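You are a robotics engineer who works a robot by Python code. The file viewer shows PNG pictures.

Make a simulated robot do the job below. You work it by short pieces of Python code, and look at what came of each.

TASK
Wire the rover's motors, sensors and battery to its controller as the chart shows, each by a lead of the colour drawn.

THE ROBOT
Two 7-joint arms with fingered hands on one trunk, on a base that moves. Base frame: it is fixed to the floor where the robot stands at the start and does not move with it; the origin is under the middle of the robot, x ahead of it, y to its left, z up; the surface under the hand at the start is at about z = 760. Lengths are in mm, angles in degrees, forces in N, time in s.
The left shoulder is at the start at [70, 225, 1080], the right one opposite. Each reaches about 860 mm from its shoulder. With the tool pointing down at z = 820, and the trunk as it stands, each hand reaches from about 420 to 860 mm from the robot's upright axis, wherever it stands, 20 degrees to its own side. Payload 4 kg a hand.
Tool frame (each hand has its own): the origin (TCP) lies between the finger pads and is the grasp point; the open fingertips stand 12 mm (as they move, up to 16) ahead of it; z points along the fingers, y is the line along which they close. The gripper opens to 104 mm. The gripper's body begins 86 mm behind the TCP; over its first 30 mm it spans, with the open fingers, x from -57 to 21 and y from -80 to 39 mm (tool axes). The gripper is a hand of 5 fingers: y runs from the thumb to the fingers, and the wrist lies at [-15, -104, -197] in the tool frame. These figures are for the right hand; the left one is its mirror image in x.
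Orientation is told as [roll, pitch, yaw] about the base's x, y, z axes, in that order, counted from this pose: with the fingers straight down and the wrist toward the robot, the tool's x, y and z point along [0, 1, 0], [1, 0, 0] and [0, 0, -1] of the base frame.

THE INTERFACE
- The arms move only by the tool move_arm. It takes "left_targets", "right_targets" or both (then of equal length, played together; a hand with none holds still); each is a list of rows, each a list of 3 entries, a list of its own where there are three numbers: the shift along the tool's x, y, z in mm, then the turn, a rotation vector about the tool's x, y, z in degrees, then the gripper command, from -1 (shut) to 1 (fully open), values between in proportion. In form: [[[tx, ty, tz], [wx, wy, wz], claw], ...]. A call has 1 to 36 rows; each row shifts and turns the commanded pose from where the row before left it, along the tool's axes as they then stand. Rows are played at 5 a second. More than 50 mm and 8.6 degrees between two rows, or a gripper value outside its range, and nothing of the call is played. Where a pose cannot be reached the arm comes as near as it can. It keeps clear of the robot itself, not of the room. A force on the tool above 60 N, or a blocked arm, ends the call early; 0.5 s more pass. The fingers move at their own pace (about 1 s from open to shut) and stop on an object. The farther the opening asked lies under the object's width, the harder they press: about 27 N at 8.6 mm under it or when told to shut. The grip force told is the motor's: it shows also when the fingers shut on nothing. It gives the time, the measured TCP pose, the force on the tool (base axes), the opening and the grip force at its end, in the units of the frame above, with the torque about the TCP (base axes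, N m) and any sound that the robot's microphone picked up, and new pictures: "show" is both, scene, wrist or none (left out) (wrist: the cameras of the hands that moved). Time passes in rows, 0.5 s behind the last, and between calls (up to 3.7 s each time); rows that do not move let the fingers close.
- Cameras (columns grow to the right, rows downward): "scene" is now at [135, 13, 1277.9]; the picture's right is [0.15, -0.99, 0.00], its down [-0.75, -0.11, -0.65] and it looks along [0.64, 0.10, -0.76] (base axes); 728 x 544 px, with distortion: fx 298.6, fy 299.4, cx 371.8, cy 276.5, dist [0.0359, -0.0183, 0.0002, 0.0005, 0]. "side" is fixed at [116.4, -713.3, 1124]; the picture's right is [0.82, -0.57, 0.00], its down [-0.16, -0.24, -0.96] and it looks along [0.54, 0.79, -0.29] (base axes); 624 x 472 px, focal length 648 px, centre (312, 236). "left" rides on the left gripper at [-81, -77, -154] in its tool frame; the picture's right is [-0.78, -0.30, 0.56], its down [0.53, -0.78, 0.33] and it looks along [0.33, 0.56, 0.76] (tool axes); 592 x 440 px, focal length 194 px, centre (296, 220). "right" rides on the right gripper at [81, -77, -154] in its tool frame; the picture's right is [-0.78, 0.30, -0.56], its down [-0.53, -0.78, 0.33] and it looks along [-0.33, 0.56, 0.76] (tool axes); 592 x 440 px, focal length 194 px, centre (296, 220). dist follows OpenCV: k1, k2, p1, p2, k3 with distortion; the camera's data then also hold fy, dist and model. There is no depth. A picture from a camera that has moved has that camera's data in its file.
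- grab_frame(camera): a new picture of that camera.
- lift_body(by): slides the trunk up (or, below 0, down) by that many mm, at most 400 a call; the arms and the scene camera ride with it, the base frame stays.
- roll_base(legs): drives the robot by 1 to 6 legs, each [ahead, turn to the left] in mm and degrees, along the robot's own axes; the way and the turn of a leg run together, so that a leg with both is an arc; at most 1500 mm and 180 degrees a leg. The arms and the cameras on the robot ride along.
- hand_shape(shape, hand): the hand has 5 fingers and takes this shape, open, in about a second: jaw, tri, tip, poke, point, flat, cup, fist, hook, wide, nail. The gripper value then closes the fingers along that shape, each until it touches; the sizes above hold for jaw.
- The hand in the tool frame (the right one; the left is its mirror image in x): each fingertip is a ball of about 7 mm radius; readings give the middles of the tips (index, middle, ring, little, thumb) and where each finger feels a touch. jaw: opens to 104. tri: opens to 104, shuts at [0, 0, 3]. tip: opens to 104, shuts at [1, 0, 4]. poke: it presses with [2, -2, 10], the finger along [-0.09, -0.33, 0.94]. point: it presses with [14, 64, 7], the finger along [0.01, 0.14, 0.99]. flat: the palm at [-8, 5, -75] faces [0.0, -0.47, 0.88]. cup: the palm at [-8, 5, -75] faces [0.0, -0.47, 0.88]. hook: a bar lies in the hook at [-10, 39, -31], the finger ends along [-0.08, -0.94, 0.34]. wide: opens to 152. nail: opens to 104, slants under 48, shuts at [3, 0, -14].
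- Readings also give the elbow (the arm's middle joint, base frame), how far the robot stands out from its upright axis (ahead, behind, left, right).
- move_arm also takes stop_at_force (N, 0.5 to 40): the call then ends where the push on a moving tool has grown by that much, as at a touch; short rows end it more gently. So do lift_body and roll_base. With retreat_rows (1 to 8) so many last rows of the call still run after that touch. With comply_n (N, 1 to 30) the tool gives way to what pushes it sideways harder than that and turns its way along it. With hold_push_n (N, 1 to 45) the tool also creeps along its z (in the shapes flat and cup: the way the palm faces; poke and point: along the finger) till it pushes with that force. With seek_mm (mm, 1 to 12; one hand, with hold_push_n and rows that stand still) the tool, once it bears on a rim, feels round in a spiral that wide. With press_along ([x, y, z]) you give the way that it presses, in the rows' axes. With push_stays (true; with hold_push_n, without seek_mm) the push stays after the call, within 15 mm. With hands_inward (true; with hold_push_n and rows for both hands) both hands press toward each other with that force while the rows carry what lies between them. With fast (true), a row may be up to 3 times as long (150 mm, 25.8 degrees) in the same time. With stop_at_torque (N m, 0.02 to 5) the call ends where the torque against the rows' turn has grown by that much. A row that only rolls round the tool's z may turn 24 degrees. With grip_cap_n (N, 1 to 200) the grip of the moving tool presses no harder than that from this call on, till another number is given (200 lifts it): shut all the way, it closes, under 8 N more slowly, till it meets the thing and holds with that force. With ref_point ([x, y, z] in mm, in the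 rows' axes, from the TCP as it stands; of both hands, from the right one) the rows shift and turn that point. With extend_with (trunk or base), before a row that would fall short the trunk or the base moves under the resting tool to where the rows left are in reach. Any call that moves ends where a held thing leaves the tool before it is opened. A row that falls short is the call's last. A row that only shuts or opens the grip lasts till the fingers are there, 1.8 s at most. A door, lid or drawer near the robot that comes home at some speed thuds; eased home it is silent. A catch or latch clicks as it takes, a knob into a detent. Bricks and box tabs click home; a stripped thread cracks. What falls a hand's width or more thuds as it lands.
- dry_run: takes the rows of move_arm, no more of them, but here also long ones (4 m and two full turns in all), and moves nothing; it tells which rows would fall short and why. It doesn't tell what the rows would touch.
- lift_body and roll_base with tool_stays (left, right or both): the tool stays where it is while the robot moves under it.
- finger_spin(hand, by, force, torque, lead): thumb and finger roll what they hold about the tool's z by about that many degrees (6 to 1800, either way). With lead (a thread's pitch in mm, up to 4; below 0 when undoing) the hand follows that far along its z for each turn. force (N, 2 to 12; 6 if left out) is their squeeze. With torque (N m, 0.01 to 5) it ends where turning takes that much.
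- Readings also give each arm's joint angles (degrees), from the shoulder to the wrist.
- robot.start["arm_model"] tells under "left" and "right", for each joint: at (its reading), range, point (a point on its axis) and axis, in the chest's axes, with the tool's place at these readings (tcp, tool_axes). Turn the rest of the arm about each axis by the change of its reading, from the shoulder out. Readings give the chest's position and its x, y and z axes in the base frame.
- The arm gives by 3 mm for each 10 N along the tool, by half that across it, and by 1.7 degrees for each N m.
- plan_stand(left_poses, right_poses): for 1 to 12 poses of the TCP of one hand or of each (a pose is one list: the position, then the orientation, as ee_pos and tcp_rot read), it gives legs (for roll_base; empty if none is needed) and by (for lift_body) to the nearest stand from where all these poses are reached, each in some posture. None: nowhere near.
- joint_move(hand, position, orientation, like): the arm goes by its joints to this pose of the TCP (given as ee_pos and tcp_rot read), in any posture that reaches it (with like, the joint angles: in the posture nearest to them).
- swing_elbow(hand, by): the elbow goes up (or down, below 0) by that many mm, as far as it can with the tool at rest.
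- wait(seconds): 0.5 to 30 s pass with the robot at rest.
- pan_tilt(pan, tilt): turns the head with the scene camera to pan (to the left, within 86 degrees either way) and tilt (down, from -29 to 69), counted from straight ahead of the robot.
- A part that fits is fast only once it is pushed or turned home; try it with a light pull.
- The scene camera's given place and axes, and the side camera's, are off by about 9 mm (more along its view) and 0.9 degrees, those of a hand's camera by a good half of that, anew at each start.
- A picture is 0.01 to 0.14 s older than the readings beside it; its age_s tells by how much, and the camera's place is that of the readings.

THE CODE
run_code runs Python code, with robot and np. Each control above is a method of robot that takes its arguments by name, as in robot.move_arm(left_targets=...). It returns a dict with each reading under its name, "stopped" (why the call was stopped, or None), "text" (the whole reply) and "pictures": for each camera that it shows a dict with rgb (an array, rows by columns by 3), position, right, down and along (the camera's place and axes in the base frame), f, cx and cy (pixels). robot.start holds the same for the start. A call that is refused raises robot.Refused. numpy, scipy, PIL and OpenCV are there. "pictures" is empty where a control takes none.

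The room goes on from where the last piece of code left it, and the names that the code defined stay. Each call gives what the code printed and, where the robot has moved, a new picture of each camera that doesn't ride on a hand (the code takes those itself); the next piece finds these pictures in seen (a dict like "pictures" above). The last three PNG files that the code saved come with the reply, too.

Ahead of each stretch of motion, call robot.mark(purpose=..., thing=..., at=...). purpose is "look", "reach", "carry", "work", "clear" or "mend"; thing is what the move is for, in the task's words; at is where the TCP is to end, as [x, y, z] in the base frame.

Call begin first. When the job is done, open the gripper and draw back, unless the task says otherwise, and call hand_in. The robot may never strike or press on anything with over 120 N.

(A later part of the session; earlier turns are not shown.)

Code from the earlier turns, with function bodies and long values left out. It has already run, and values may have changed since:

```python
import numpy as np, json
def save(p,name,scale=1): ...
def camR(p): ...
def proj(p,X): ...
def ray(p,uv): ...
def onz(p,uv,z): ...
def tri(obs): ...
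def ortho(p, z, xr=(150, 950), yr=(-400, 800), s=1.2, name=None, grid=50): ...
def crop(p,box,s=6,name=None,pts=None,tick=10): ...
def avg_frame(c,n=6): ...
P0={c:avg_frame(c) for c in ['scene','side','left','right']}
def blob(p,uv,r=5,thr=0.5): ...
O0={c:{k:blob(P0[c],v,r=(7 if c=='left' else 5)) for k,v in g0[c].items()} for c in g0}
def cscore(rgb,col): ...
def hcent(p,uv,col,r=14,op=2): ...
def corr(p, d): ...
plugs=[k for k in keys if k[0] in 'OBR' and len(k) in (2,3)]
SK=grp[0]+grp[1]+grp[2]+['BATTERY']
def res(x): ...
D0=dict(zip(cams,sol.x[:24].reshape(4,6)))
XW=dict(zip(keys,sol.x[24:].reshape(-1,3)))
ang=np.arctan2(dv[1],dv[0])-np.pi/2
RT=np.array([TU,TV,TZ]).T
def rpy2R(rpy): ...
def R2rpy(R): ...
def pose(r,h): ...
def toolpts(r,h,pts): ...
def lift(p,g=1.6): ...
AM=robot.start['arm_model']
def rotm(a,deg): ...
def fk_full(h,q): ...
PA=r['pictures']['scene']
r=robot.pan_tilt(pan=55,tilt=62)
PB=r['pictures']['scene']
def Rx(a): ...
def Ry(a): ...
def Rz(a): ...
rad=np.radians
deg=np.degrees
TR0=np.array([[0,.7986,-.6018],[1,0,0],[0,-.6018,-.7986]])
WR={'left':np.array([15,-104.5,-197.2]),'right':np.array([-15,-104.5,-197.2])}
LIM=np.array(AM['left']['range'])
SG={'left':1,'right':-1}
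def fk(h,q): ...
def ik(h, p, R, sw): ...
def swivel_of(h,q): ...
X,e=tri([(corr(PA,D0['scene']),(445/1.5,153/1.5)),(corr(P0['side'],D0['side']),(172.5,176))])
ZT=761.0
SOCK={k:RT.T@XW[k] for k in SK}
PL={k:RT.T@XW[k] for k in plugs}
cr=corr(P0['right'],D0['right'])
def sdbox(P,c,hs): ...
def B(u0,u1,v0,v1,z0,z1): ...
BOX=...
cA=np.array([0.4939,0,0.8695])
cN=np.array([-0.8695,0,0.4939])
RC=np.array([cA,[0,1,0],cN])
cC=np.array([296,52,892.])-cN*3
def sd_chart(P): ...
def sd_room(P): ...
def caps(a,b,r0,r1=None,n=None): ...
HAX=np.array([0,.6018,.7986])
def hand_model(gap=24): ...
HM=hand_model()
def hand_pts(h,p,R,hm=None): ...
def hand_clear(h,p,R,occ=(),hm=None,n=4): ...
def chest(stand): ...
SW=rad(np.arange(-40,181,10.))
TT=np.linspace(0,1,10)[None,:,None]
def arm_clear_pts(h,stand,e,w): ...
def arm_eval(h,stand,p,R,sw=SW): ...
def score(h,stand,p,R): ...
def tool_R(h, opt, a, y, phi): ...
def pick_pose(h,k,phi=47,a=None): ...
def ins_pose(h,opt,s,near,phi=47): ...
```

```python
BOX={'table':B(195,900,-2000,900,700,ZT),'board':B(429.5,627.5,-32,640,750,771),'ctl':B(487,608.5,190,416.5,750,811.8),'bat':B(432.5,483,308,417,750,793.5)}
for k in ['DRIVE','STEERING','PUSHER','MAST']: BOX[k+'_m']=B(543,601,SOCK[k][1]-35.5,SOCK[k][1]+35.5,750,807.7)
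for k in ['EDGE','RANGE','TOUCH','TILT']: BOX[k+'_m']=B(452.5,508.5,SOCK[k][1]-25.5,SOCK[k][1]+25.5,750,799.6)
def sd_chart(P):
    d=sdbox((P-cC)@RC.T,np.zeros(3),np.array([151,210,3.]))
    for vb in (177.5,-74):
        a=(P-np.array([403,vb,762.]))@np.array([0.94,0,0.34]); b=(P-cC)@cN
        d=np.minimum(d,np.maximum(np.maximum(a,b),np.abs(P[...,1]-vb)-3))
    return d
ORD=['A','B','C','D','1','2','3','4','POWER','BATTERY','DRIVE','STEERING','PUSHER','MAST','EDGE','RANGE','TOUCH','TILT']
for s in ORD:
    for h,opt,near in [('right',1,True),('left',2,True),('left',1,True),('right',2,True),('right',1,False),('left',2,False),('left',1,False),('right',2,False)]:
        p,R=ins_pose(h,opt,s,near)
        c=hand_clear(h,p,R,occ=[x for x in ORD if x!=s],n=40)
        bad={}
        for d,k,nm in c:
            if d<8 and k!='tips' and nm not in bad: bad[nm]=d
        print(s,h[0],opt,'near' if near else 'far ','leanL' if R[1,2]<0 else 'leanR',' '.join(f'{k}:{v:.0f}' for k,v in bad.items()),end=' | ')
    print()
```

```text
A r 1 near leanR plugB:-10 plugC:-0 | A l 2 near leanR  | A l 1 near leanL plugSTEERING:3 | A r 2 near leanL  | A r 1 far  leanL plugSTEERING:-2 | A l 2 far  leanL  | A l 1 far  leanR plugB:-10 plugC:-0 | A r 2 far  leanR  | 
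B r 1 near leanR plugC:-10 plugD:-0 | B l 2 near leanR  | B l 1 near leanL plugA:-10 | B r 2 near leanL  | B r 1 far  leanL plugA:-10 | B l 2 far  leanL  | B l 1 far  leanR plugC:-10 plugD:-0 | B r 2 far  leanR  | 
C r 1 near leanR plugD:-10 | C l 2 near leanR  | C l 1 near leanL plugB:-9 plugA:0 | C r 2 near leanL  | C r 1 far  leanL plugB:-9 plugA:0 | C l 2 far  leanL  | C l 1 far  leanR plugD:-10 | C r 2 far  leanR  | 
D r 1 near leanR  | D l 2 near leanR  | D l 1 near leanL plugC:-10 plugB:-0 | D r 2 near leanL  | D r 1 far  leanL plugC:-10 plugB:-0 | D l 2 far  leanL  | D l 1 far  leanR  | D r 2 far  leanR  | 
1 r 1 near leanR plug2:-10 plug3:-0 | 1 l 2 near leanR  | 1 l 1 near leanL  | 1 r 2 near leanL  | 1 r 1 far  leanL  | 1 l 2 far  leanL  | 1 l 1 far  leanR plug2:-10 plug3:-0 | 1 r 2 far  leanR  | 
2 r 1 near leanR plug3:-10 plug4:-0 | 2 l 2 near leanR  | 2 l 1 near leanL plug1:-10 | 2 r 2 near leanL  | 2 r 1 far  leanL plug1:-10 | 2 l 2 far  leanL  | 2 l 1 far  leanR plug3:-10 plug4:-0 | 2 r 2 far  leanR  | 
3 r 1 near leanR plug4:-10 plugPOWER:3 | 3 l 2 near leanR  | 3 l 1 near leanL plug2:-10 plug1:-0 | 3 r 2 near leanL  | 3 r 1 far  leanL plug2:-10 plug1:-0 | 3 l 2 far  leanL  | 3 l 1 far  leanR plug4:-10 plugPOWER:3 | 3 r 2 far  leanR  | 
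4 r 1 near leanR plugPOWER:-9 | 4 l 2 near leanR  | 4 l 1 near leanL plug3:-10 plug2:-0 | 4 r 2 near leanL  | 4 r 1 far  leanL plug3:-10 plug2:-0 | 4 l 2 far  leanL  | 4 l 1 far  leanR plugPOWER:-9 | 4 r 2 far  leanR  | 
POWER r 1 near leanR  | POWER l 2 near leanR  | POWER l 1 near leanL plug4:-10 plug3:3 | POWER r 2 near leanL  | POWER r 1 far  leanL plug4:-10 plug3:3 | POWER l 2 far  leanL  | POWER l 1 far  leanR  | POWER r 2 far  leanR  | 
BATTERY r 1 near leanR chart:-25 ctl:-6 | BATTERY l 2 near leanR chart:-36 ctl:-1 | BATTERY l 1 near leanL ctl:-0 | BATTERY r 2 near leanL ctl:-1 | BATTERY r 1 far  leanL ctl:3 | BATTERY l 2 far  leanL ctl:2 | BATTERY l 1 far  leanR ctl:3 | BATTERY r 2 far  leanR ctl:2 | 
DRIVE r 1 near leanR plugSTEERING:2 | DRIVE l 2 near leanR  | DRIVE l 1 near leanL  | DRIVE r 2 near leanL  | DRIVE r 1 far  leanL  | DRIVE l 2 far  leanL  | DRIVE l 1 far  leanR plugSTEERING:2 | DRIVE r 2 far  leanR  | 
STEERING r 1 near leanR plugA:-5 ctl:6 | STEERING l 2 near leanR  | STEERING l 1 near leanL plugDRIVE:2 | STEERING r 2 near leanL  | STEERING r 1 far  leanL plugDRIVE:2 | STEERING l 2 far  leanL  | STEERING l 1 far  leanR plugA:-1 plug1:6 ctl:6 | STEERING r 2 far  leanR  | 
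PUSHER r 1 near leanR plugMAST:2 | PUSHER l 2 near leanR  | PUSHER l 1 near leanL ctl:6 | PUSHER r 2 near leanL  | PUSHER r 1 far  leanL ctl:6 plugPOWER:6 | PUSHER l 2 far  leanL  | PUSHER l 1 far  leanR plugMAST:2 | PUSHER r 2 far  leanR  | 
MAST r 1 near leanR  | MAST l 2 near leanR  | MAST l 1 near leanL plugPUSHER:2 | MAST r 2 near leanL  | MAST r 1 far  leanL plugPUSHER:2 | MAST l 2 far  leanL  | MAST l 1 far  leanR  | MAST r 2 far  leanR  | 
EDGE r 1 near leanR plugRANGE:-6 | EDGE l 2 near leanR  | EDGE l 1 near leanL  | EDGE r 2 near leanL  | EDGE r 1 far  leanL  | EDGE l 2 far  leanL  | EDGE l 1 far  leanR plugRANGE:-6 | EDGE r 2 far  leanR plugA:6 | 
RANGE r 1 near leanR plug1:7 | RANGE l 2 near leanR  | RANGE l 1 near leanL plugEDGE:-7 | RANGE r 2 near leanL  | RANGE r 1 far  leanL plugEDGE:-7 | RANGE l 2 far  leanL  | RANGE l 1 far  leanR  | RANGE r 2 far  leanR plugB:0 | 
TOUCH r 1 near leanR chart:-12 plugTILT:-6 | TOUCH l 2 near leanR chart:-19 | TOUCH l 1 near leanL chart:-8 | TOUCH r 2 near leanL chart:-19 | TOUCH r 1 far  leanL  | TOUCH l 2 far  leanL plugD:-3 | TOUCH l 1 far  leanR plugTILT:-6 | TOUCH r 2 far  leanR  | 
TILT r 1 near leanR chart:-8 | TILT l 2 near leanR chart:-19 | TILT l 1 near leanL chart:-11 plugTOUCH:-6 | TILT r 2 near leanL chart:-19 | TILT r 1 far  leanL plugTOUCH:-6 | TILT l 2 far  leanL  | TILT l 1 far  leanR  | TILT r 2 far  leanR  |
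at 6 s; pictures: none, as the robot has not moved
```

```python
import time,itertools
OPS={}
for k in sorted(PL):
    for h in ['left','right']:
        p,R,opt=pick_pose(h,k); OPS[(k,h[0],opt,'pick')]=(h,p,R)
for s in ORD:
    for h in ['left','right']:
        for opt in (1,2):
            for near in (True,False):
                p,R=ins_pose(h,opt,s,near); OPS[(s,h[0],opt,'near' if near else 'far')]=(h,p,R)
def table_for(stand):
    out={k:score(h,stand,p,R) for k,(h,p,R) in OPS.items()}
    return out
def show(stand):
    T=table_for(stand); print('STAND',stand)
    print(' picks:',' '.join(f"{k}[l{T[[x for x in T if x[0]==k and x[1]=='l'][0]][0]:.0f} r{T[[x for x in T if x[0]==k and x[1]=='r'][0]][0]:.0f}]" for k in sorted(PL)))
    for s in ORD:
        print(f' {s:9s}',' '.join(f"{h}{o}{n[0]}:{T[(s,h,o,n)][0]:4.0f}@{T[(s,h,o,n)][1]:<4.0f}" for h,o,n in [('r',1,'near'),('l',2,'near'),('l',1,'near'),('r',2,'near'),('r',1,'far'),('l',2,'far'),('l',1,'far'),('r',2,'far')]))
t=time.time()
show((40,330,0,1250)); print(time.time()-t)
show((40,450,0,1150))
show((40,150,0,1300))
```

```text
STAND (40, 330, 0, 1250)
 picks: B1L[l91 r-99] B1R[l-99 r33] B2L[l-99 r-99] B2R[l-99 r-99] B3L[l-99 r-99] B3R[l-99 r-99] B4L[l-99 r38] B4R[l-99 r38] O1L[l43 r-56] O1R[l-2 r-24] O2L[l84 r-60] O2R[l60 r-2] O3F[l85 r-99] O3N[l16 r-99] O4L[l62 r-99] O4R[l-99 r-99] RL[l84 r-99] RR[l96 r-99]
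 A         r1n:  26@130  l2n:  51@120  l1n:  85@40   r2n: -16@80   r1f: -99@0    l2f: -99@0    l1f: -99@0    r2f: -99@0   
 B         r1n:  31@130  l2n:  41@100  l1n:  83@40   r2n:  15@100  r1f: -99@0    l2f: -99@0    l1f: -99@0    r2f: -99@0   
 C         r1n:  27@130  l2n:  17@90   l1n:  86@50   r2n:  29@110  r1f: -99@0    l2f: -99@0    l1f: -99@0    r2f: -99@0   
 D         r1n:  24@130  l2n: -15@90   l1n:  95@70   r2n:  40@130  r1f: -99@0    l2f: -99@0    l1f: -99@0    r2f: -99@0   
 1         r1n:   2@140  l2n:  12@100  l1n:  82@30   r2n:  -0@100  r1f: -99@0    l2f: 101@110  l1f: -99@0    r2f:  44@130 
 2         r1n:  -1@140  l2n:  -1@90   l1n:  86@40   r2n:  19@110  r1f: -99@0    l2f: 102@110  l1f: -99@0    r2f:  49@110 
 3         r1n:  -6@140  l2n:  -7@130  l1n:  82@40   r2n:  29@120  r1f: -99@0    l2f:  94@110  l1f: -99@0    r2f:  66@120 
 4         r1n: -11@130  l2n: -17@120  l1n:  88@60   r2n:  29@130  r1f: -99@0    l2f:  84@110  l1f: -99@0    r2f:  49@120 
 POWER     r1n: -17@130  l2n: -39@100  l1n:  86@70   r2n:  18@140  r1f: -99@0    l2f:  58@60   l1f: -99@0    r2f:  53@120 
 BATTERY   r1n: -40@150  l2n: -38@100  l1n:  83@30   r2n:   9@110  r1f: -99@0    l2f:  94@110  l1f: -99@0    r2f:  65@120 
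 DRIVE     r1n:  15@120  l2n:  71@40   l1n:  53@0    r2n: -99@0    r1f: -99@0    l2f: -99@0    l1f: -99@0    r2f: -99@0   
 STEERING  r1n:  18@110  l2n:  61@120  l1n:  86@30   r2n: -99@0    r1f: -99@0    l2f:   5@40   l1f: -99@0    r2f: -99@0   
 PUSHER    r1n:   5@130  l2n: -99@0    l1n:  68@90   r2n:  36@130  r1f: -99@0    l2f: -99@0    l1f: -99@0    r2f: -99@0   
 MAST      r1n:  -7@130  l2n: -99@0    l1n:  18@100  r2n:  26@130  r1f: -99@0    l2f: -99@0    l1f: -99@0    r2f: -99@0   
 EDGE      r1n:   4@140  l2n:  71@30   l1n:  43@0    r2n: -99@0    r1f: -99@0    l2f:  31@130  l1f:  38@130  r2f: -99@0   
 RANGE     r1n:  -8@150  l2n:  51@30   l1n:  79@30   r2n: -99@0    r1f: -99@0    l2f:  41@120  l1f:  28@130  r2f:  36@110 
 TOUCH     r1n: -37@90   l2n: -99@0    l1n:  -8@90   r2n: -31@150  r1f:  35@130  l2f: -99@0    l1f: -99@0    r2f:  40@120 
 TILT      r1n: -38@110  l2n: -99@0    l1n: -28@80   r2n: -33@150  r1f:  41@130  l2f: -99@0    l1f: -99@0    r2f:  39@130 
0.255918025970459
STAND (40, 450, 0, 1150)
 picks: B1L[l77 r21] B1R[l-99 r25] B2L[l-99 r5] B2R[l-99 r20] B3L[l-99 r-5] B3R[l-99 r11] B4L[l-99 r17] B4R[l-99 r8] O1L[l-5 r-13] O1R[l-27 r-27] O2L[l29 r11] O2R[l19 r26] O3F[l43 r-99] O3N[l-7 r18] O4L[l76 r14] O4R[l-99 r28] RL[l42 r-99] RR[l58 r31]
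 A         r1n:  16@130  l2n:  12@80   l1n:  33@30   r2n:  40@130  r1f: -99@0    l2f:  52@80   l1f: -99@0    r2f:  30@130 
 B         r1n:   6@130  l2n: -19@80   l1n:  43@40   r2n:  44@130  r1f: -99@0    l2f:  18@20   l1f: -99@0    r2f:  27@130 
 C         r1n:  -2@120  l2n: -99@0    l1n:  53@40   r2n:  46@130  r1f: -99@0    l2f: -99@0    l1f: -99@0    r2f:  23@130 
 D         r1n:  -6@150  l2n: -99@0    l1n:  73@110  r2n:  45@130  r1f: -99@0    l2f: -99@0    l1f: -99@0    r2f:  18@130 
 1         r1n: -16@130  l2n:   7@110  l1n:  20@30   r2n:  38@140  r1f: -99@0    l2f:  54@120  l1f: -99@0    r2f:  32@130 
 2         r1n: -15@150  l2n:  -6@90   l1n:  27@40   r2n:  42@140  r1f:  -3@150  l2f:  84@120  l1f: -99@0    r2f:  35@130 
 3         r1n: -13@150  l2n: -37@80   l1n:  39@40   r2n:  42@130  r1f:   4@150  l2f:  74@90   l1f: -99@0    r2f:  40@120 
 4         r1n: -12@160  l2n: -99@0    l1n:  61@110  r2n:  27@130  r1f:  13@140  l2f:  49@90   l1f: -99@0    r2f:  47@120 
 POWER     r1n: -16@160  l2n: -99@0    l1n:  80@90   r2n:  15@140  r1f:  21@140  l2f:   8@90   l1f: -99@0    r2f:  39@120 
 BATTERY   r1n: -45@-10  l2n: -36@80   l1n:  20@20   r2n:  41@140  r1f:  22@140  l2f:  56@50   l1f: -99@0    r2f:  44@120 
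 DRIVE     r1n:  30@120  l2n:  57@130  l1n:  13@10   r2n: -49@80   r1f: -99@0    l2f:   8@140  l1f: -99@0    r2f:  14@120 
 STEERING  r1n:  17@120  l2n:  38@130  l1n:  17@20   r2n:  24@110  r1f: -99@0    l2f:  48@130  l1f: -99@0    r2f:  32@130 
 PUSHER    r1n:  -1@150  l2n: -99@0    l1n:  30@80   r2n:  20@130  r1f:  16@140  l2f: -99@0    l1f: -99@0    r2f: -99@0   
 MAST      r1n: -16@150  l2n: -99@0    l1n: -99@0    r2n:   3@120  r1f:  18@130  l2f: -99@0    l1f: -99@0    r2f: -99@0   
 EDGE      r1n:   8@150  l2n:  33@140  l1n:  38@0    r2n: -29@80   r1f: -99@0    l2f: -26@30   l1f:  23@140  r2f:  38@130 
 RANGE     r1n:  -9@10   l2n:  36@140  l1n:  44@10   r2n:   0@120  r1f: -99@0    l2f:  -7@140  l1f:   6@150  r2f:  40@130 
 TOUCH     r1n: -38@130  l2n: -99@0    l1n:  -6@50   r2n: -40@150  r1f:  30@130  l2f: -99@0    l1f: -99@0    r2f:  20@120 
 TILT      r1n: -38@130  l2n: -99@0    l1n: -31@70   r2n: -38@160  r1f:  25@130  l2f: -99@0    l1f: -99@0    r2f:  10@130 
STAND (40, 150, 0, 1300)
 picks: B1L[l86 r-99] B1R[l52 r-99] B2L[l-99 r-99] B2R[l-99 r-99] B3L[l-99 r-99] B3R[l-99 r-99] B4L[l19 r30] B4R[l-99 r44] O1L[l78 r-99] O1R[l102 r-99] O2L[l117 r-99] O2R[l96 r-99] O3F[l-99 r-99] O3N[l91 r-99] O4L[l-99 r-99] O4R[l-99 r-99] RL[l-99 r-99] RR[l79 r-99]
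 A         r1n:  13@110  l2n:  51@120  l1n: 143@100  r2n: -99@0    r1f: -99@0    l2f: -99@0    l1f: -99@0    r2f: -99@0   
 B         r1n:  20@110  l2n:  43@120  l1n: 143@100  r2n: -99@0    r1f: -99@0    l2f: -99@0    l1f: -99@0    r2f: -99@0   
 C         r1n:  15@110  l2n:  39@120  l1n: 139@100  r2n: -99@0    r1f: -99@0    l2f: -99@0    l1f: -99@0    r2f: -99@0   
 D         r1n:  28@130  l2n:  38@120  l1n: 133@100  r2n: -99@0    r1f: -99@0    l2f: -99@0    l1f: -99@0    r2f: -99@0   
 1         r1n:  -7@140  l2n:   5@100  l1n: 142@70   r2n: -99@0    r1f: -99@0    l2f:  26@90   l1f: -99@0    r2f: -99@0   
 2         r1n:  -2@140  l2n:   2@140  l1n: 141@80   r2n: -99@0    r1f: -99@0    l2f:  52@100  l1f: -99@0    r2f: -99@0   
 3         r1n:  -1@140  l2n:   1@140  l1n: 143@90   r2n: -99@0    r1f: -99@0    l2f:  66@110  l1f: -99@0    r2f: -99@0   
 4         r1n:  -0@140  l2n:  -0@140  l1n: 129@70   r2n: -99@0    r1f: -99@0    l2f:  73@100  l1f: -99@0    r2f: -99@0   
 POWER     r1n:  -0@140  l2n:  -3@140  l1n:  86@40   r2n: -27@110  r1f: -99@0    l2f:  74@90   l1f: -99@0    r2f:  23@70  
 BATTERY   r1n: -47@120  l2n: -41@130  l1n: 125@60   r2n: -99@0    r1f: -99@0    l2f:  94@110  l1f:  39@130  r2f: -99@0   
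 DRIVE     r1n: -99@0    l2n: 129@80   l1n:  53@-40  r2n: -99@0    r1f: -99@0    l2f: -99@0    l1f: -99@0    r2f: -99@0   
 STEERING  r1n: -99@0    l2n:  85@90   l1n: 134@110  r2n: -99@0    r1f: -99@0    l2f: -99@0    l1f: -99@0    r2f: -99@0   
 PUSHER    r1n:  25@130  l2n:  -1@110  l1n:  57@120  r2n:  19@120  r1f: -99@0    l2f: -99@0    l1f: -99@0    r2f: -99@0   
 MAST      r1n:  16@130  l2n: -99@0    l1n:  26@130  r2n:  34@130  r1f: -99@0    l2f: -99@0    l1f: -99@0    r2f: -99@0   
 EDGE      r1n: -99@0    l2n: 129@60   l1n:  43@-40  r2n: -99@0    r1f: -99@0    l2f: -99@0    l1f:  48@120  r2f: -99@0   
 RANGE     r1n: -29@10   l2n:  70@30   l1n: 118@40   r2n: -99@0    r1f: -99@0    l2f: -99@0    l1f:  43@130  r2f: -99@0   
 TOUCH     r1n: -34@140  l2n: -44@0    l1n: -14@110  r2n: -35@120  r1f: -99@0    l2f:  82@110  l1f: -99@0    r2f:  59@120 
 TILT      r1n: -29@110  l2n: -99@0    l1n: -28@150  r2n: -34@120  r1f: -99@0    l2f:  49@110  l1f: -99@0    r2f:  62@120
at 6 s; pictures: none, as the robot has not moved
```

```python
want=[(k,'l',2,'pick') for k in ['B1R','B2R','B3R','B4R','O4R','RR','O2R','O1R','O3F']]+[(k,'l',1,'pick') for k in ['B1L','B2L','B3L','B4L','O4L','RL','O2L','O1L','O3N']]
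want+=[(s,'l',1,'near') for s in ORD if s not in('TOUCH','TILT')]+[(s,'l',2,'near') for s in ['A','B','C','D','DRIVE','STEERING','PUSHER','MAST','EDGE','RANGE']]+[(s,'l',2,'far') for s in ORD]
wantR=[(k,'r',2,'pick') for k in ['B1L','B2L','B3L','B4L','O4L','RL','O2L','O1L','O3N']]+[(k,'r',1,'pick') for k in ['B1R','B2R','B3R','B4R','O4R','RR','O2R','O1R','O3F']]
wantR+=[(s,'r',2,'near') for s in ORD if s not in('TOUCH','TILT')]+[(s,'r',2,'far') for s in ORD]
RES={}
t=time.time()
for v in (100,200,300,400,500):
    for hd in (-60,-45,-30,-15,0,15,30):
        for z in (1120,1220,1320):
            st=(30,v,hd,z); RES[st]={k:score(OPS[k][0],st,*OPS[k][1:])[0] for k in want+wantR}
print(time.time()-t)
for W in (want,wantR,want+wantR):
    best=sorted(RES,key=lambda st:-sum(np.clip(RES[st][k],-5,40) for k in W))[:6]
    for st in best: print(st,'bad:',' '.join(f'{k[0]}/{k[1]}{k[2]}{k[3][0]}:{RES[st][k]:.0f}' for k in W if RES[st][k]<25))
    print()
crop(corr(PB,D0['scene']),(350,60,580,180),6,'a.png')
crop(P0['right'],(30,0,130,60),10,'b.png')
crop(P0['left'],(240,150,340,290),7,'c.png')
```

```text
15.617718935012817
(30, 200, -30, 1220) bad: DRIVE/l2f:-99
(30, 300, -45, 1220) bad: O1R/l2p:-38 O2L/l1p:4 O1L/l1p:-24
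(30, 300, -60, 1320) bad: O1R/l2p:-17 O2L/l1p:5 O1L/l1p:-24 DRIVE/l2f:-99
(30, 200, -45, 1220) bad: O1R/l2p:-39 O2L/l1p:22 O1L/l1p:2 DRIVE/l2f:-99
(30, 100, -30, 1220) bad: O1R/l2p:1 DRIVE/l2f:-99 STEERING/l2f:-99 EDGE/l2f:-99
(30, 200, -15, 1220) bad: B3R/l2p:-99 B4R/l2p:-99 MAST/l2n:-99 DRIVE/l2f:-99

(30, 400, 30, 1220) bad: O2R/r1p:16 O1R/r1p:14 3/r2n:22 4/r2n:25 MAST/r2n:22 MAST/r2f:-99
(30, 500, 30, 1220) bad: O2R/r1p:17 O1R/r1p:-36 1/r2n:23 POWER/r2n:22 PUSHER/r2n:22 PUSHER/r2f:-99 MAST/r2f:-99 TILT/r2f:-99
(30, 300, 30, 1220) bad: RL/r2p:-99 O1L/r2p:-0 O1R/r1p:12 O3F/r1p:-99 POWER/r2n:22 DRIVE/r2n:-99 EDGE/r2n:-99 RANGE/r2n:20
(30, 500, 30, 1320) bad: B3L/r2p:-99 B3R/r1p:-99 B4R/r1p:-99 O1R/r1p:-36 PUSHER/r2f:-99 MAST/r2f:-99 TOUCH/r2f:-99 TILT/r2f:-99
(30, 500, 15, 1220) bad: O1L/r2p:12 B4R/r1p:23 O2R/r1p:9 O1R/r1p:-22 POWER/r2n:19 PUSHER/r2n:21 MAST/r2n:-1 EDGE/r2n:20 PUSHER/r2f:-99 MAST/r2f:-99 TILT/r2f:-99
(30, 400, 30, 1320) bad: B2L/r2p:18 B3L/r2p:-99 RL/r2p:-99 O1L/r2p:11 B3R/r1p:21 O1R/r1p:14 O3F/r1p:-99 DRIVE/r2n:-99 EDGE/r2n:19 PUSHER/r2f:-99 MAST/r2f:-99 TILT/r2f:21

(30, 400, 15, 1220) bad: B1R/l2p:-99 B2R/l2p:-99 B3R/l2p:-99 B4R/l2p:-99 O4R/l2p:-99 O1R/l2p:9 B1L/l1p:-99 B2L/l1p:-99 B3L/l1p:-99 B4L/l1p:-99 O4L/l1p:-99 O3N/l1p:9 PUSHER/l1n:-16 MAST/l1n:-99 A/l2n:-41 B/l2n:-99 C/l2n:-99 D/l2n:-99 STEERING/l2n:24 PUSHER/l2n:-99 MAST/l2n:-99 A/l2f:-99 B/l2f:-99 C/l2f:-99 D/l2f:-99 1/l2f:-99 2/l2f:-99 3/l2f:-99 4/l2f:-99 POWER/l2f:-99 DRIVE/l2f:-99 STEERING/l2f:-99 PUSHER/l2f:-99 MAST/l2f:-99 EDGE/l2f:19 TOUCH/l2f:-99 TILT/l2f:-99 O4L/r2p:25 RL/r2p:-99 O1L/r2p:12 O2R/r1p:25 O1R/r1p:4 O3F/r1p:-99 POWER/r2n:21 DRIVE/r2n:-99 MAST/r2n:21 EDGE/r2n:-21 RANGE/r2n:17 MAST/r2f:-99
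(30, 300, 30, 1220) bad: B1R/l2p:-99 B2R/l2p:-99 B3R/l2p:-99 B4R/l2p:-99 O4R/l2p:-99 RR/l2p:-99 O3F/l2p:-99 B1L/l1p:-99 B2L/l1p:-99 B3L/l1p:-99 B4L/l1p:-99 O4L/l1p:-99 RL/l1p:-99 PUSHER/l1n:-17 MAST/l1n:-99 A/l2n:-37 B/l2n:-99 C/l2n:-99 D/l2n:-99 STEERING/l2n:16 PUSHER/l2n:-99 MAST/l2n:-99 A/l2f:-99 B/l2f:-99 C/l2f:-99 D/l2f:-99 1/l2f:-99 2/l2f:-99 3/l2f:-99 4/l2f:-99 POWER/l2f:-99 BATTERY/l2f:-99 DRIVE/l2f:-99 STEERING/l2f:-99 PUSHER/l2f:-99 MAST/l2f:-99 EDGE/l2f:-99 RANGE/l2f:-99 TOUCH/l2f:-99 TILT/l2f:-99 RL/r2p:-99 O1L/r2p:-0 O1R/r1p:12 O3F/r1p:-99 POWER/r2n:22 DRIVE/r2n:-99 EDGE/r2n:-99 RANGE/r2n:20
(30, 300, 15, 1220) bad: B1R/l2p:-99 B2R/l2p:-99 B3R/l2p:-99 B4R/l2p:-99 O4R/l2p:-99 B2L/l1p:-99 B3L/l1p:-99 B4L/l1p:-99 O4L/l1p:-99 MAST/l1n:-16 B/l2n:5 C/l2n:-25 D/l2n:-99 PUSHER/l2n:-99 MAST/l2n:-99 A/l2f:-99 B/l2f:-99 C/l2f:-99 D/l2f:-99 1/l2f:-99 2/l2f:-99 3/l2f:-99 4/l2f:-99 POWER/l2f:-99 DRIVE/l2f:-99 STEERING/l2f:-99 PUSHER/l2f:-99 MAST/l2f:-99 EDGE/l2f:19 TOUCH/l2f:-99 TILT/l2f:-99 B1L/r2p:24 B2L/r2p:-99 B3L/r2p:-99 O4L/r2p:-99 RL/r2p:-99 O2L/r2p:-18 O1L/r2p:-39 O3N/r2p:-99 RR/r1p:20 O2R/r1p:17 O1R/r1p:-11 O3F/r1p:-99 DRIVE/r2n:-99 STEERING/r2n:-99 EDGE/r2n:-99 RANGE/r2n:-99 DRIVE/r2f:-99
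(30, 300, 15, 1120) bad: B1R/l2p:-11 B2R/l2p:-99 B3R/l2p:-99 B4R/l2p:-99 O4R/l2p:-99 O1R/l2p:3 B2L/l1p:-99 B3L/l1p:-99 B4L/l1p:-99 O1L/l1p:8 O3N/l1p:14 MAST/l1n:-0 B/l2n:15 C/l2n:-10 D/l2n:-40 PUSHER/l2n:-99 MAST/l2n:-99 A/l2f:-99 B/l2f:-99 C/l2f:-99 D/l2f:-99 POWER/l2f:6 DRIVE/l2f:-99 STEERING/l2f:-99 PUSHER/l2f:-99 MAST/l2f:-99 TOUCH/l2f:-99 TILT/l2f:-99 B1L/r2p:18 B2L/r2p:7 B3L/r2p:15 B4L/r2p:25 O4L/r2p:-7 RL/r2p:-99 O2L/r2p:-11 O1L/r2p:-31 O3N/r2p:-10 B4R/r1p:7 O4R/r1p:21 RR/r1p:13 O2R/r1p:18 O1R/r1p:-14 O3F/r1p:-99 POWER/r2n:25 DRIVE/r2n:-99 STEERING/r2n:-7 EDGE/r2n:-99 RANGE/r2n:-23 4/r2f:25 DRIVE/r2f:-99 STEERING/r2f:23 MAST/r2f:22 TOUCH/r2f:23 TILT/r2f:23
(30, 400, 30, 1220) bad: B1R/l2p:-99 B2R/l2p:-99 B3R/l2p:-99 B4R/l2p:-99 O4R/l2p:-99 RR/l2p:-99 O1R/l2p:8 O3F/l2p:-99 B1L/l1p:-99 B2L/l1p:-99 B3L/l1p:-99 B4L/l1p:-99 O4L/l1p:-99 RL/l1p:-99 O3N/l1p:19 C/l1n:19 D/l1n:-2 POWER/l1n:4 PUSHER/l1n:-99 MAST/l1n:-99 A/l2n:-99 B/l2n:-99 C/l2n:-99 D/l2n:-99 DRIVE/l2n:16 STEERING/l2n:-40 PUSHER/l2n:-99 MAST/l2n:-99 RANGE/l2n:20 A/l2f:-99 B/l2f:-99 C/l2f:-99 D/l2f:-99 1/l2f:-99 2/l2f:-99 3/l2f:-99 4/l2f:-99 POWER/l2f:-99 BATTERY/l2f:-99 DRIVE/l2f:-99 STEERING/l2f:-99 PUSHER/l2f:-99 MAST/l2f:-99 EDGE/l2f:-99 RANGE/l2f:-99 TOUCH/l2f:-99 TILT/l2f:-99 O2R/r1p:16 O1R/r1p:14 3/r2n:22 4/r2n:25 MAST/r2n:22 MAST/r2f:-99
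(30, 300, 0, 1120) bad: B2R/l2p:-99 B3R/l2p:-99 B4R/l2p:-99 O1R/l2p:-10 B3L/l1p:-99 B4L/l1p:-99 O1L/l1p:-1 O3N/l1p:-1 D/l2n:23 PUSHER/l2n:-99 MAST/l2n:-99 DRIVE/l2f:6 PUSHER/l2f:-99 MAST/l2f:-99 EDGE/l2f:15 TILT/l2f:-2 B1L/r2p:-25 B2L/r2p:-99 B3L/r2p:-99 O4L/r2p:-99 RL/r2p:-99 O2L/r2p:-53 O1L/r2p:-61 O3N/r2p:-99 B2R/r1p:4 B3R/r1p:1 B4R/r1p:11 O4R/r1p:5 RR/r1p:-99 O2R/r1p:-15 O1R/r1p:-37 O3F/r1p:-99 A/r2n:-22 B/r2n:6 C/r2n:19 1/r2n:-12 2/r2n:7 3/r2n:18 4/r2n:19 POWER/r2n:15 BATTERY/r2n:-7 DRIVE/r2n:-99 STEERING/r2n:-99 MAST/r2n:25 EDGE/r2n:-99 RANGE/r2n:-99 A/r2f:-0 B/r2f:21 C/r2f:25 DRIVE/r2f:-99 STEERING/r2f:-99 PUSHER/r2f:20 MAST/r2f:8 EDGE/r2f:-26 RANGE/r2f:16 TOUCH/r2f:15 TILT/r2f:20
at 6 s; pictures: a.png, b.png, c.png
```

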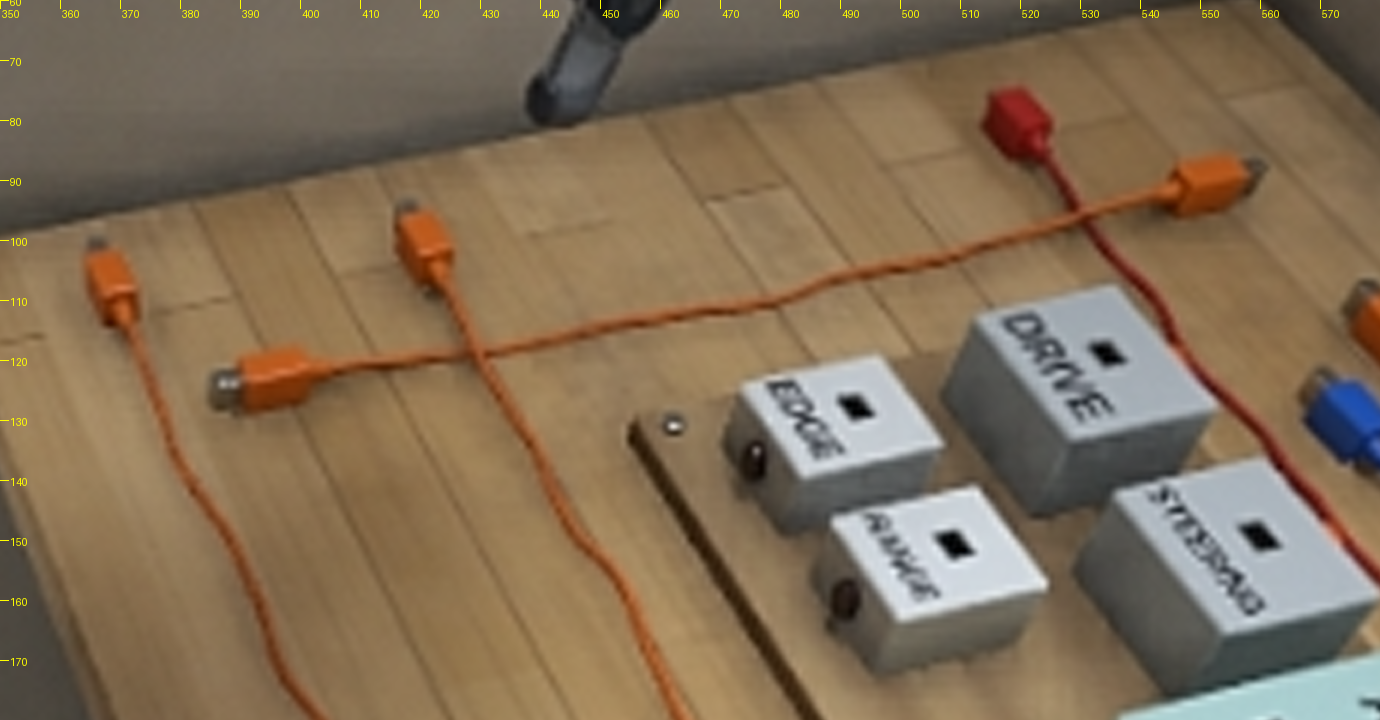

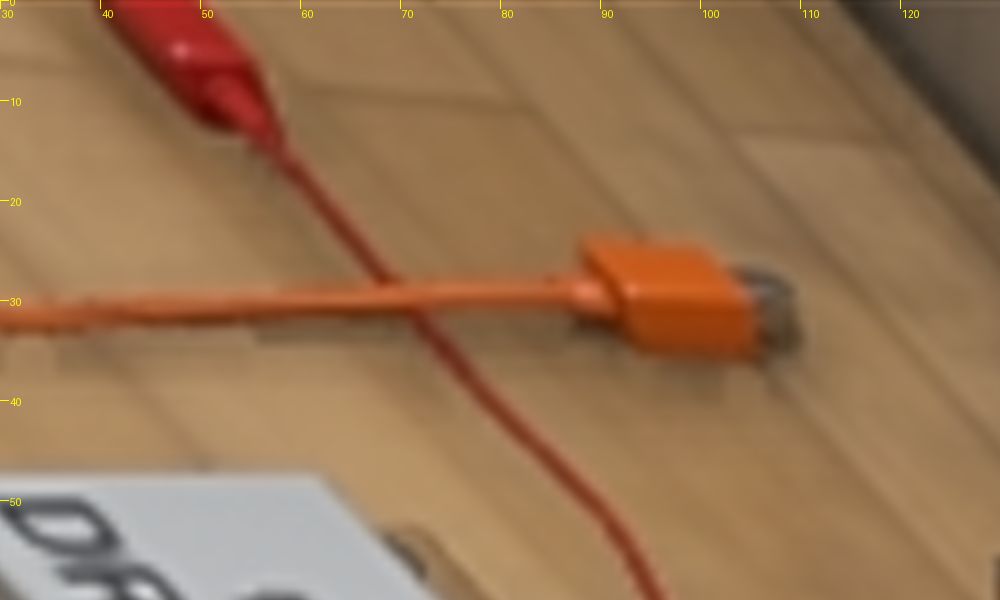

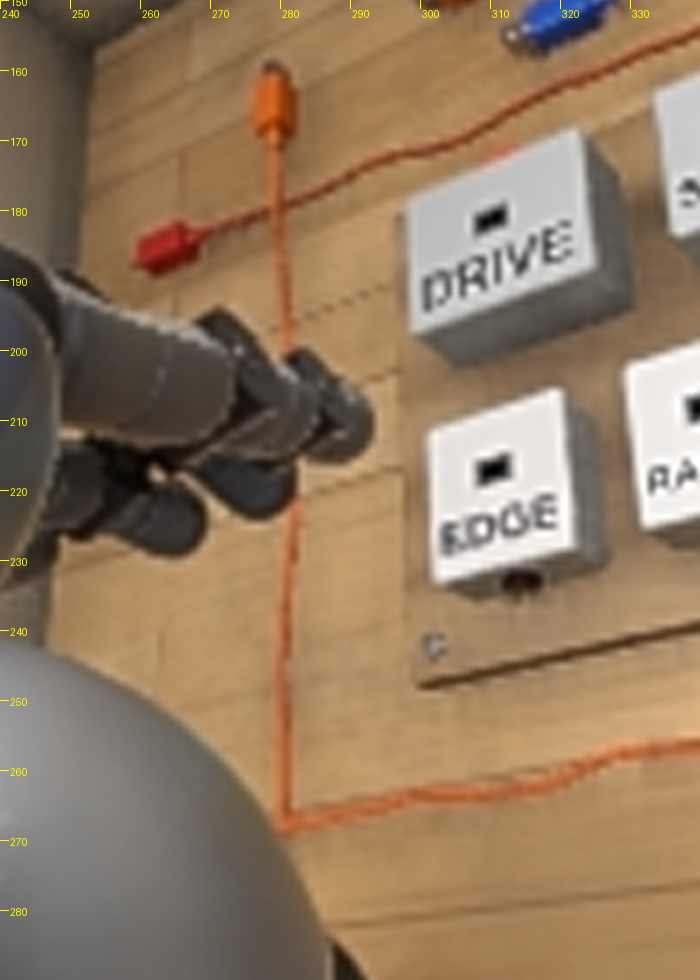

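```python
need=[(k,'l',2,'pick') for k in ['B1R','B2R','B3R','B4R','O4R','RR','O2R','O1R','O3F']]+[(k,'l',1,'pick') for k in ['B1L','B2L','B3L','B4L','O4L','RL','O2L','O1L','O3N']]
need+=[(s,'l',1,'near') for s in ['A','C','1','2','3','4','BATTERY','DRIVE','STEERING']]+[(s,'l',2,'near') for s in ['A','B','C','D','PUSHER','MAST','EDGE','RANGE']]+[(s,'l',2,'far') for s in ['POWER','TOUCH','TILT']]
def rng(h,st,p,R,m=20):
    o=arm_eval(h,st,p,R)
    if o is None: return None
    Q,jm,d,b=o; s=np.minimum(np.minimum(d,b+20)[:,None],jm*3)
    out=[]
    for br in range(2):
        ok=s[:,br]>m
        out.append((deg(SW[ok]).min().round(),deg(SW[ok]).max().round()) if ok.any() else None)
    return out,Q[s.max(1).argmax()],s.max()
RES={}
for v in (150,180,210,240,270,300):
    for hd in (-50,-42,-35,-28,-20):
        for z in (1160,1200,1240,1280):
            st=(15,v,hd,z); RES[st]=np.array([score('left',st,*OPS[k][1:])[0] for k in need])
best=sorted(RES,key=lambda st:-np.clip(RES[st],-30,50).sum())[:8]
for st in best: print(st,' '.join(f'{k[0]}/{k[2]}{k[3][0]}:{x:.0f}' for k,x in zip(need,RES[st]) if x<40))
st=best[0]
for k in need:
    o=rng('left',st,*OPS[k][1:]); print(k,o[0],o[1][0].round(),round(o[2]))
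```

```text
(15, 150, -28, 1240) 
(15, 150, -35, 1280) B3R/2p:36 O1R/2p:33
(15, 150, -42, 1280) O1R/2p:-6 O1L/1p:33
(15, 180, -35, 1280) B3R/2p:6 O1L/1p:30 MAST/2n:40
(15, 150, -20, 1200) B3R/2p:21 B4R/2p:23 MAST/2n:29
(15, 180, -28, 1200) B4R/2p:39 O1R/2p:36 O1L/1p:39 B/2n:37 MAST/2n:37
(15, 180, -28, 1240) B3R/2p:13 B4R/2p:27 O1L/1p:37 MAST/2n:33
(15, 210, -35, 1240) O1R/2p:36 O1L/1p:21 B/2n:39 MAST/2n:38
('B1R', 'l', 2, 'pick') [(np.float64(10.0), np.float64(130.0)), (np.float64(20.0), np.float64(130.0))] [ 10.  34. -13.  77.  54. -29.  34.] 96
('B2R', 'l', 2, 'pick') [(np.float64(20.0), np.float64(130.0)), (np.float64(30.0), np.float64(130.0))] [ 50.  43. -82.  53. 115.  -4.  18.] 96
('B3R', 'l', 2, 'pick') [(np.float64(70.0), np.float64(140.0)), (np.float64(70.0), np.float64(140.0))] [  62.   22. -109.   29. -160.   -6.  -44.] 43
('B4R', 'l', 2, 'pick') [(np.float64(100.0), np.float64(110.0)), None] [  65.   10. -113.   47.    5.  -23.  158.] 40
('O4R', 'l', 2, 'pick') [(np.float64(0.0), np.float64(130.0)), (np.float64(40.0), np.float64(130.0))] [ 15.  36. -12.  66.  71. -30.  16.] 96
('RR', 'l', 2, 'pick') [(np.float64(-20.0), np.float64(130.0)), (np.float64(-20.0), np.float64(130.0))] [ -4.  29.  30.  73.  76. -54. -10.] 96
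('O2R', 'l', 2, 'pick') [(np.float64(30.0), np.float64(150.0)), (np.float64(30.0), np.float64(150.0))] [ -18.   86.  -71.  111.  -86.  -51. -155.] 96
('O1R', 'l', 2, 'pick') [(np.float64(180.0), np.float64(180.0)), (np.float64(180.0), np.float64(180.0))] [ -48.   77.  -58.  112.  -95.  -63. -163.] 76
('O3F', 'l', 2, 'pick') [(np.float64(-40.0), np.float64(140.0)), None] [ 10.  27.  57.  56. -17. -33.  85.] 96
('B1L', 'l', 1, 'pick') [(np.float64(-10.0), np.float64(130.0)), (np.float64(-10.0), np.float64(-10.0))] [ -2.  40.   6.  77. -13. -59.  20.] 117
('B2L', 'l', 1, 'pick') [(np.float64(-10.0), np.float64(130.0)), (np.float64(110.0), np.float64(130.0))] [ 21.  44. -20.  56.  -7. -56.  28.] 116
('B3L', 'l', 1, 'pick') [(np.float64(20.0), np.float64(130.0)), (np.float64(20.0), np.float64(130.0))] [ 42.  42. -56.  49.   4. -62.  43.] 91
('B4L', 'l', 1, 'pick') [(np.float64(50.0), np.float64(130.0)), (np.float64(100.0), np.float64(130.0))] [  68.   35. -114.   77.   33.  -87.   81.] 83
('O4L', 'l', 1, 'pick') [(np.float64(-20.0), np.float64(130.0)), (np.float64(-20.0), np.float64(130.0))] [  8.  38.  11.  61. -14. -49.  10.] 116
('RL', 'l', 1, 'pick') [(np.float64(-40.0), np.float64(140.0)), None] [  5.  33.  54.  54.  -0. -32. -39.] 116
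('O2L', 'l', 1, 'pick') [(np.float64(-30.0), np.float64(60.0)), (np.float64(-30.0), np.float64(30.0))] [-160.   87.   61.   96.  -26.  -61.  131.] 84
('O1L', 'l', 1, 'pick') [(np.float64(-40.0), np.float64(60.0)), (np.float64(-40.0), np.float64(60.0))] [   4.    4.  128.   96.   42.  -70. -122.] 47
('O3N', 'l', 1, 'pick') [(np.float64(-30.0), np.float64(90.0)), (np.float64(-30.0), np.float64(90.0))] [-137.   89.   63.   87.   74.  -68.  114.] 89
('A', 'l', 1, 'near') [(np.float64(-20.0), np.float64(110.0)), (np.float64(-20.0), np.float64(110.0))] [-28.  34.  35.  91.  93. -49.  -5.] 114
('C', 'l', 1, 'near') [(np.float64(-20.0), np.float64(120.0)), (np.float64(90.0), np.float64(120.0))] [ -19.   84.  -33.  100.  -98.  -16. -130.] 132
('1', 'l', 1, 'near') [(np.float64(-20.0), np.float64(140.0)), (np.float64(-20.0), np.float64(140.0))] [ 156.   84.  130.  100. -101.  -41. -121.] 127
('2', 'l', 1, 'near') [(np.float64(-20.0), np.float64(80.0)), (np.float64(-20.0), np.float64(90.0))] [-176.   87.  108.  105.  -95.  -33. -130.] 117
('3', 'l', 1, 'near') [(np.float64(-10.0), np.float64(110.0)), (np.float64(70.0), np.float64(110.0))] [-35.  27.  28. 109.  78. -41.   9.] 93
('4', 'l', 1, 'near') [(np.float64(0.0), np.float64(120.0)), (np.float64(40.0), np.float64(120.0))] [-33.  28.  21. 112.  68. -37.  20.] 95
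('BATTERY', 'l', 1, 'near') [(np.float64(10.0), np.float64(70.0)), (np.float64(70.0), np.float64(70.0))] [-151.   88.   73.  108.  -93.  -43. -138.] 107
('DRIVE', 'l', 1, 'near') [(np.float64(-40.0), np.float64(150.0)), (np.float64(-40.0), np.float64(150.0))] [-25.  45.  48.  55. 109. -71. -32.] 53
('STEERING', 'l', 1, 'near') [(np.float64(-40.0), np.float64(140.0)), (np.float64(-40.0), np.float64(140.0))] [-24.  32.  48.  79.  94. -65. -17.] 113
('A', 'l', 2, 'near') [(np.float64(30.0), np.float64(120.0)), (np.float64(30.0), np.float64(120.0))] [  72.   62. -120.  109.   23.  -95.   83.] 59
('B', 'l', 2, 'near') [(np.float64(40.0), np.float64(120.0)), (np.float64(40.0), np.float64(120.0))] [  73.   55. -120.  107.   27.  -98.   85.] 50
('C', 'l', 2, 'near') [(np.float64(90.0), np.float64(120.0)), (np.float64(100.0), np.float64(120.0))] [  83.   44. -132.  104.   38.  -96.   93.] 44
('D', 'l', 2, 'near') [(np.float64(100.0), np.float64(120.0)), (np.float64(100.0), np.float64(120.0))] [  82.   37. -130.  100.   42.  -98.   94.] 50
('PUSHER', 'l', 2, 'near') [(np.float64(110.0), np.float64(130.0)), (np.float64(110.0), np.float64(130.0))] [  79.   16. -125.   82.   53. -101.   91.] 42
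('MAST', 'l', 2, 'near') [(np.float64(100.0), np.float64(140.0)), (np.float64(100.0), np.float64(140.0))] [  75.   -1. -122.   58.   56. -100.   82.] 41
('EDGE', 'l', 2, 'near') [(np.float64(10.0), np.float64(80.0)), None] [139.  86. 150. 117.  -1. -79.  95.] 76
('RANGE', 'l', 2, 'near') [(np.float64(10.0), np.float64(120.0)), (np.float64(30.0), np.float64(50.0))] [-35.  18.  19. 122. -29. -72.  15.] 66
('POWER', 'l', 2, 'far') [(np.float64(40.0), np.float64(50.0)), (np.float64(40.0), np.float64(120.0))] [ 57.  65. -93.  78. 143. -74. 178.] 123
('TOUCH', 'l', 2, 'far') [(np.float64(20.0), np.float64(80.0)), (np.float64(20.0), np.float64(120.0))] [  62.   54.  -99.   85.  143.  -58. -172.] 124
('TILT', 'l', 2, 'far') [(np.float64(30.0), np.float64(90.0)), (np.float64(30.0), np.float64(130.0))] [  65.   43. -102.   79.  145.  -55. -168.] 111
at 6 s; pictures: none, as the robot has not moved
```

```python
ST=(15,150,-28,1240)
tgt=RT@np.array([ST[0],ST[1],0]); d=tgt[:2]-np.array([0,0.]); a1=deg(np.arctan2(d[1],d[0])); L=np.linalg.norm(d); a2=ST[2]+deg(ang)-a1
print(tgt,a1,L,a2)
c,Rc=chest(ST); pe=RT@(c+Rc@np.array([477,364,-75.]))
robot.mark(purpose='reach',thing='orange leads at the left of the table',at=[float(x) for x in pe.round()])
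r=robot.lift_body(by=160); print(r['stopped'],r['chest position'])
r=robot.roll_base(legs=[[0,float(a1)],[float(L),0]]); print(r['text'])
```

```text
[ 61.79 137.5    0.  ] 65.80078164693369 150.74813431681335 -112.28940686250036
None [1.2, 0.2, 1241.0]
t: 14.4
left_ee_pos: [263.7, 539.6, 1165.6]
left_tcp_rot: [0.0, 0.0, 26.6]
left_ft_force: [0.3, -0.6, -0.6]
left_torque: [0.0, 0.03, 0.01]
left_finger_gap: 104.0
left_finger_force: 0.1
left_shape: tip
left_fingertips: [[0.4, 57.5, 2.6], [9.1, -3.1, -46.3], [25.3, -7.2, -54.6], [36.2, -8.1, -61.6], [0.7, -60.2, 1.9]]
left_joint angles: [44.8, 56.7, -4.1, 118.7, 62.3, -109.2, 27.5]
left_elbow: [-32.7, 541.8, 1124.1]
right_ee_pos: [492.7, 124.8, 1247.9]
right_tcp_rot: [-0.1, 0.1, 26.6]
right_ft_force: [-0.2, -0.8, 0.2]
right_torque: [-0.01, 0.0, 0.01]
right_finger_gap: 103.9
right_finger_force: 0.2
right_shape: tip
right_fingertips: [[0.2, 58.5, 1.5], [-8.2, -3.4, -46.9], [-24.5, -6.9, -55.6], [-36.3, -9.1, -60.9], [-0.1, -59.3, 2.5]]
right_joint angles: [92.8, 30.4, -53.3, 111.3, 67.0, -115.1, 66.2]
right_elbow: [490.4, -175.8, 1268.8]
trunk travel left (down, up): [-735.0, 205.0]
robot x, y, heading: [-3.7, -0.5, 26.7]
stands out: [564.0, 270.0, 580.0, 454.0]
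chest position: [1.0, 0.3, 1241.0]
chest axes: [[0.8937, 0.4486, -0.0002], [-0.4486, 0.8937, -0.0001], [0.0001, 0.0001, 1.0]]
head pan, tilt: [54.9, 62.0]
stops so far: 1
stopped in leg 1: the robot was blocked (the scanner: something stands in the base's way); the commanded pose is now the measured one
at 14 s; pictures: scene, side
```

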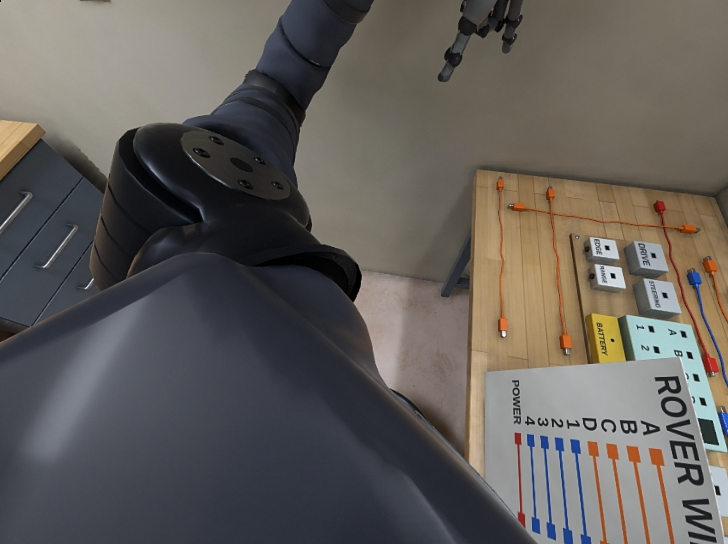

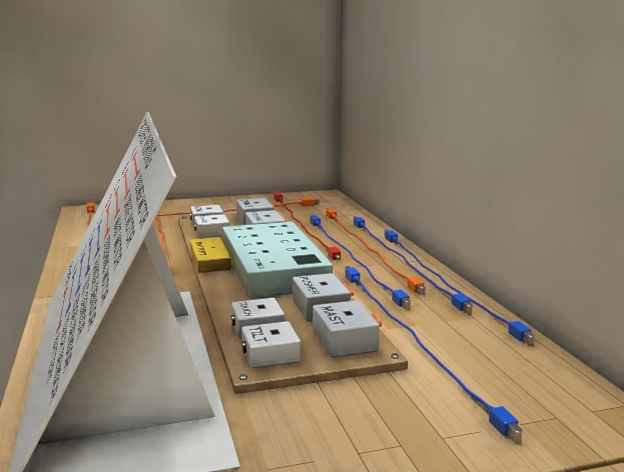

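```python
P2={c:avg_frame(c,3) for c in ['scene','side','left','right']}
save(lift(P2['left'],1.3),'l.png',2);save(lift(P2['right'],1.3),'r.png',2)
crop(lift(P0['scene'],1.8),(180,340,560,544),3.5,'a.png',tick=20)
s0=corr(P0['scene'],D0['scene'])
for z in (150,200,250,300):
    print(z,[onz(s0,uv,z)[:2].round() for uv in [(281,542),(310,503),(345,481),(370,475),(400,477),(440,507),(465,540)]])
for ps in ([1000,-300,770,0,0,-18.5],[950,0,770,0,0,-18.5],[950,300,770,0,0,-18.5]):
    print(robot.plan_stand(right_poses=[ps])['text'].replace('\n',' '),robot.plan_stand(left_poses=[ps])['text'].replace('\n',' '))
```

```text
150 [array([ 85., 270.]), array([180., 215.]), array([247., 125.]), array([273.,  52.]), array([283., -40.]), array([ 229., -162.]), array([ 167., -230.])]
200 [array([ 88., 259.]), array([178., 207.]), array([242., 120.]), array([268.,  50.]), array([276., -38.]), array([ 225., -154.]), array([ 166., -219.])]
250 [array([ 91., 248.]), array([176., 198.]), array([238., 115.]), array([262.,  49.]), array([270., -35.]), array([ 221., -145.]), array([ 165., -208.])]
300 [array([ 93., 236.]), array([175., 189.]), array([233., 111.]), array([256.,  47.]), array([264., -32.]), array([ 217., -137.]), array([ 164., -196.])]
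legs: None by: None legs: None by: None
legs: [[0.0, 18.4], [237.2, 0.0], [0.0, -3.4]] by: -100.0 legs: [[225.0, 0.0], [0.0, -90.0]] by: 0.0
legs: [[0.0, 21.8], [403.9, 0.0], [0.0, -21.8]] by: -100.0 legs: [[300.0, 0.0], [0.0, -60.0]] by: 0.0
at 14 s; pictures: scene, side, l.png, r.png, a.png
```

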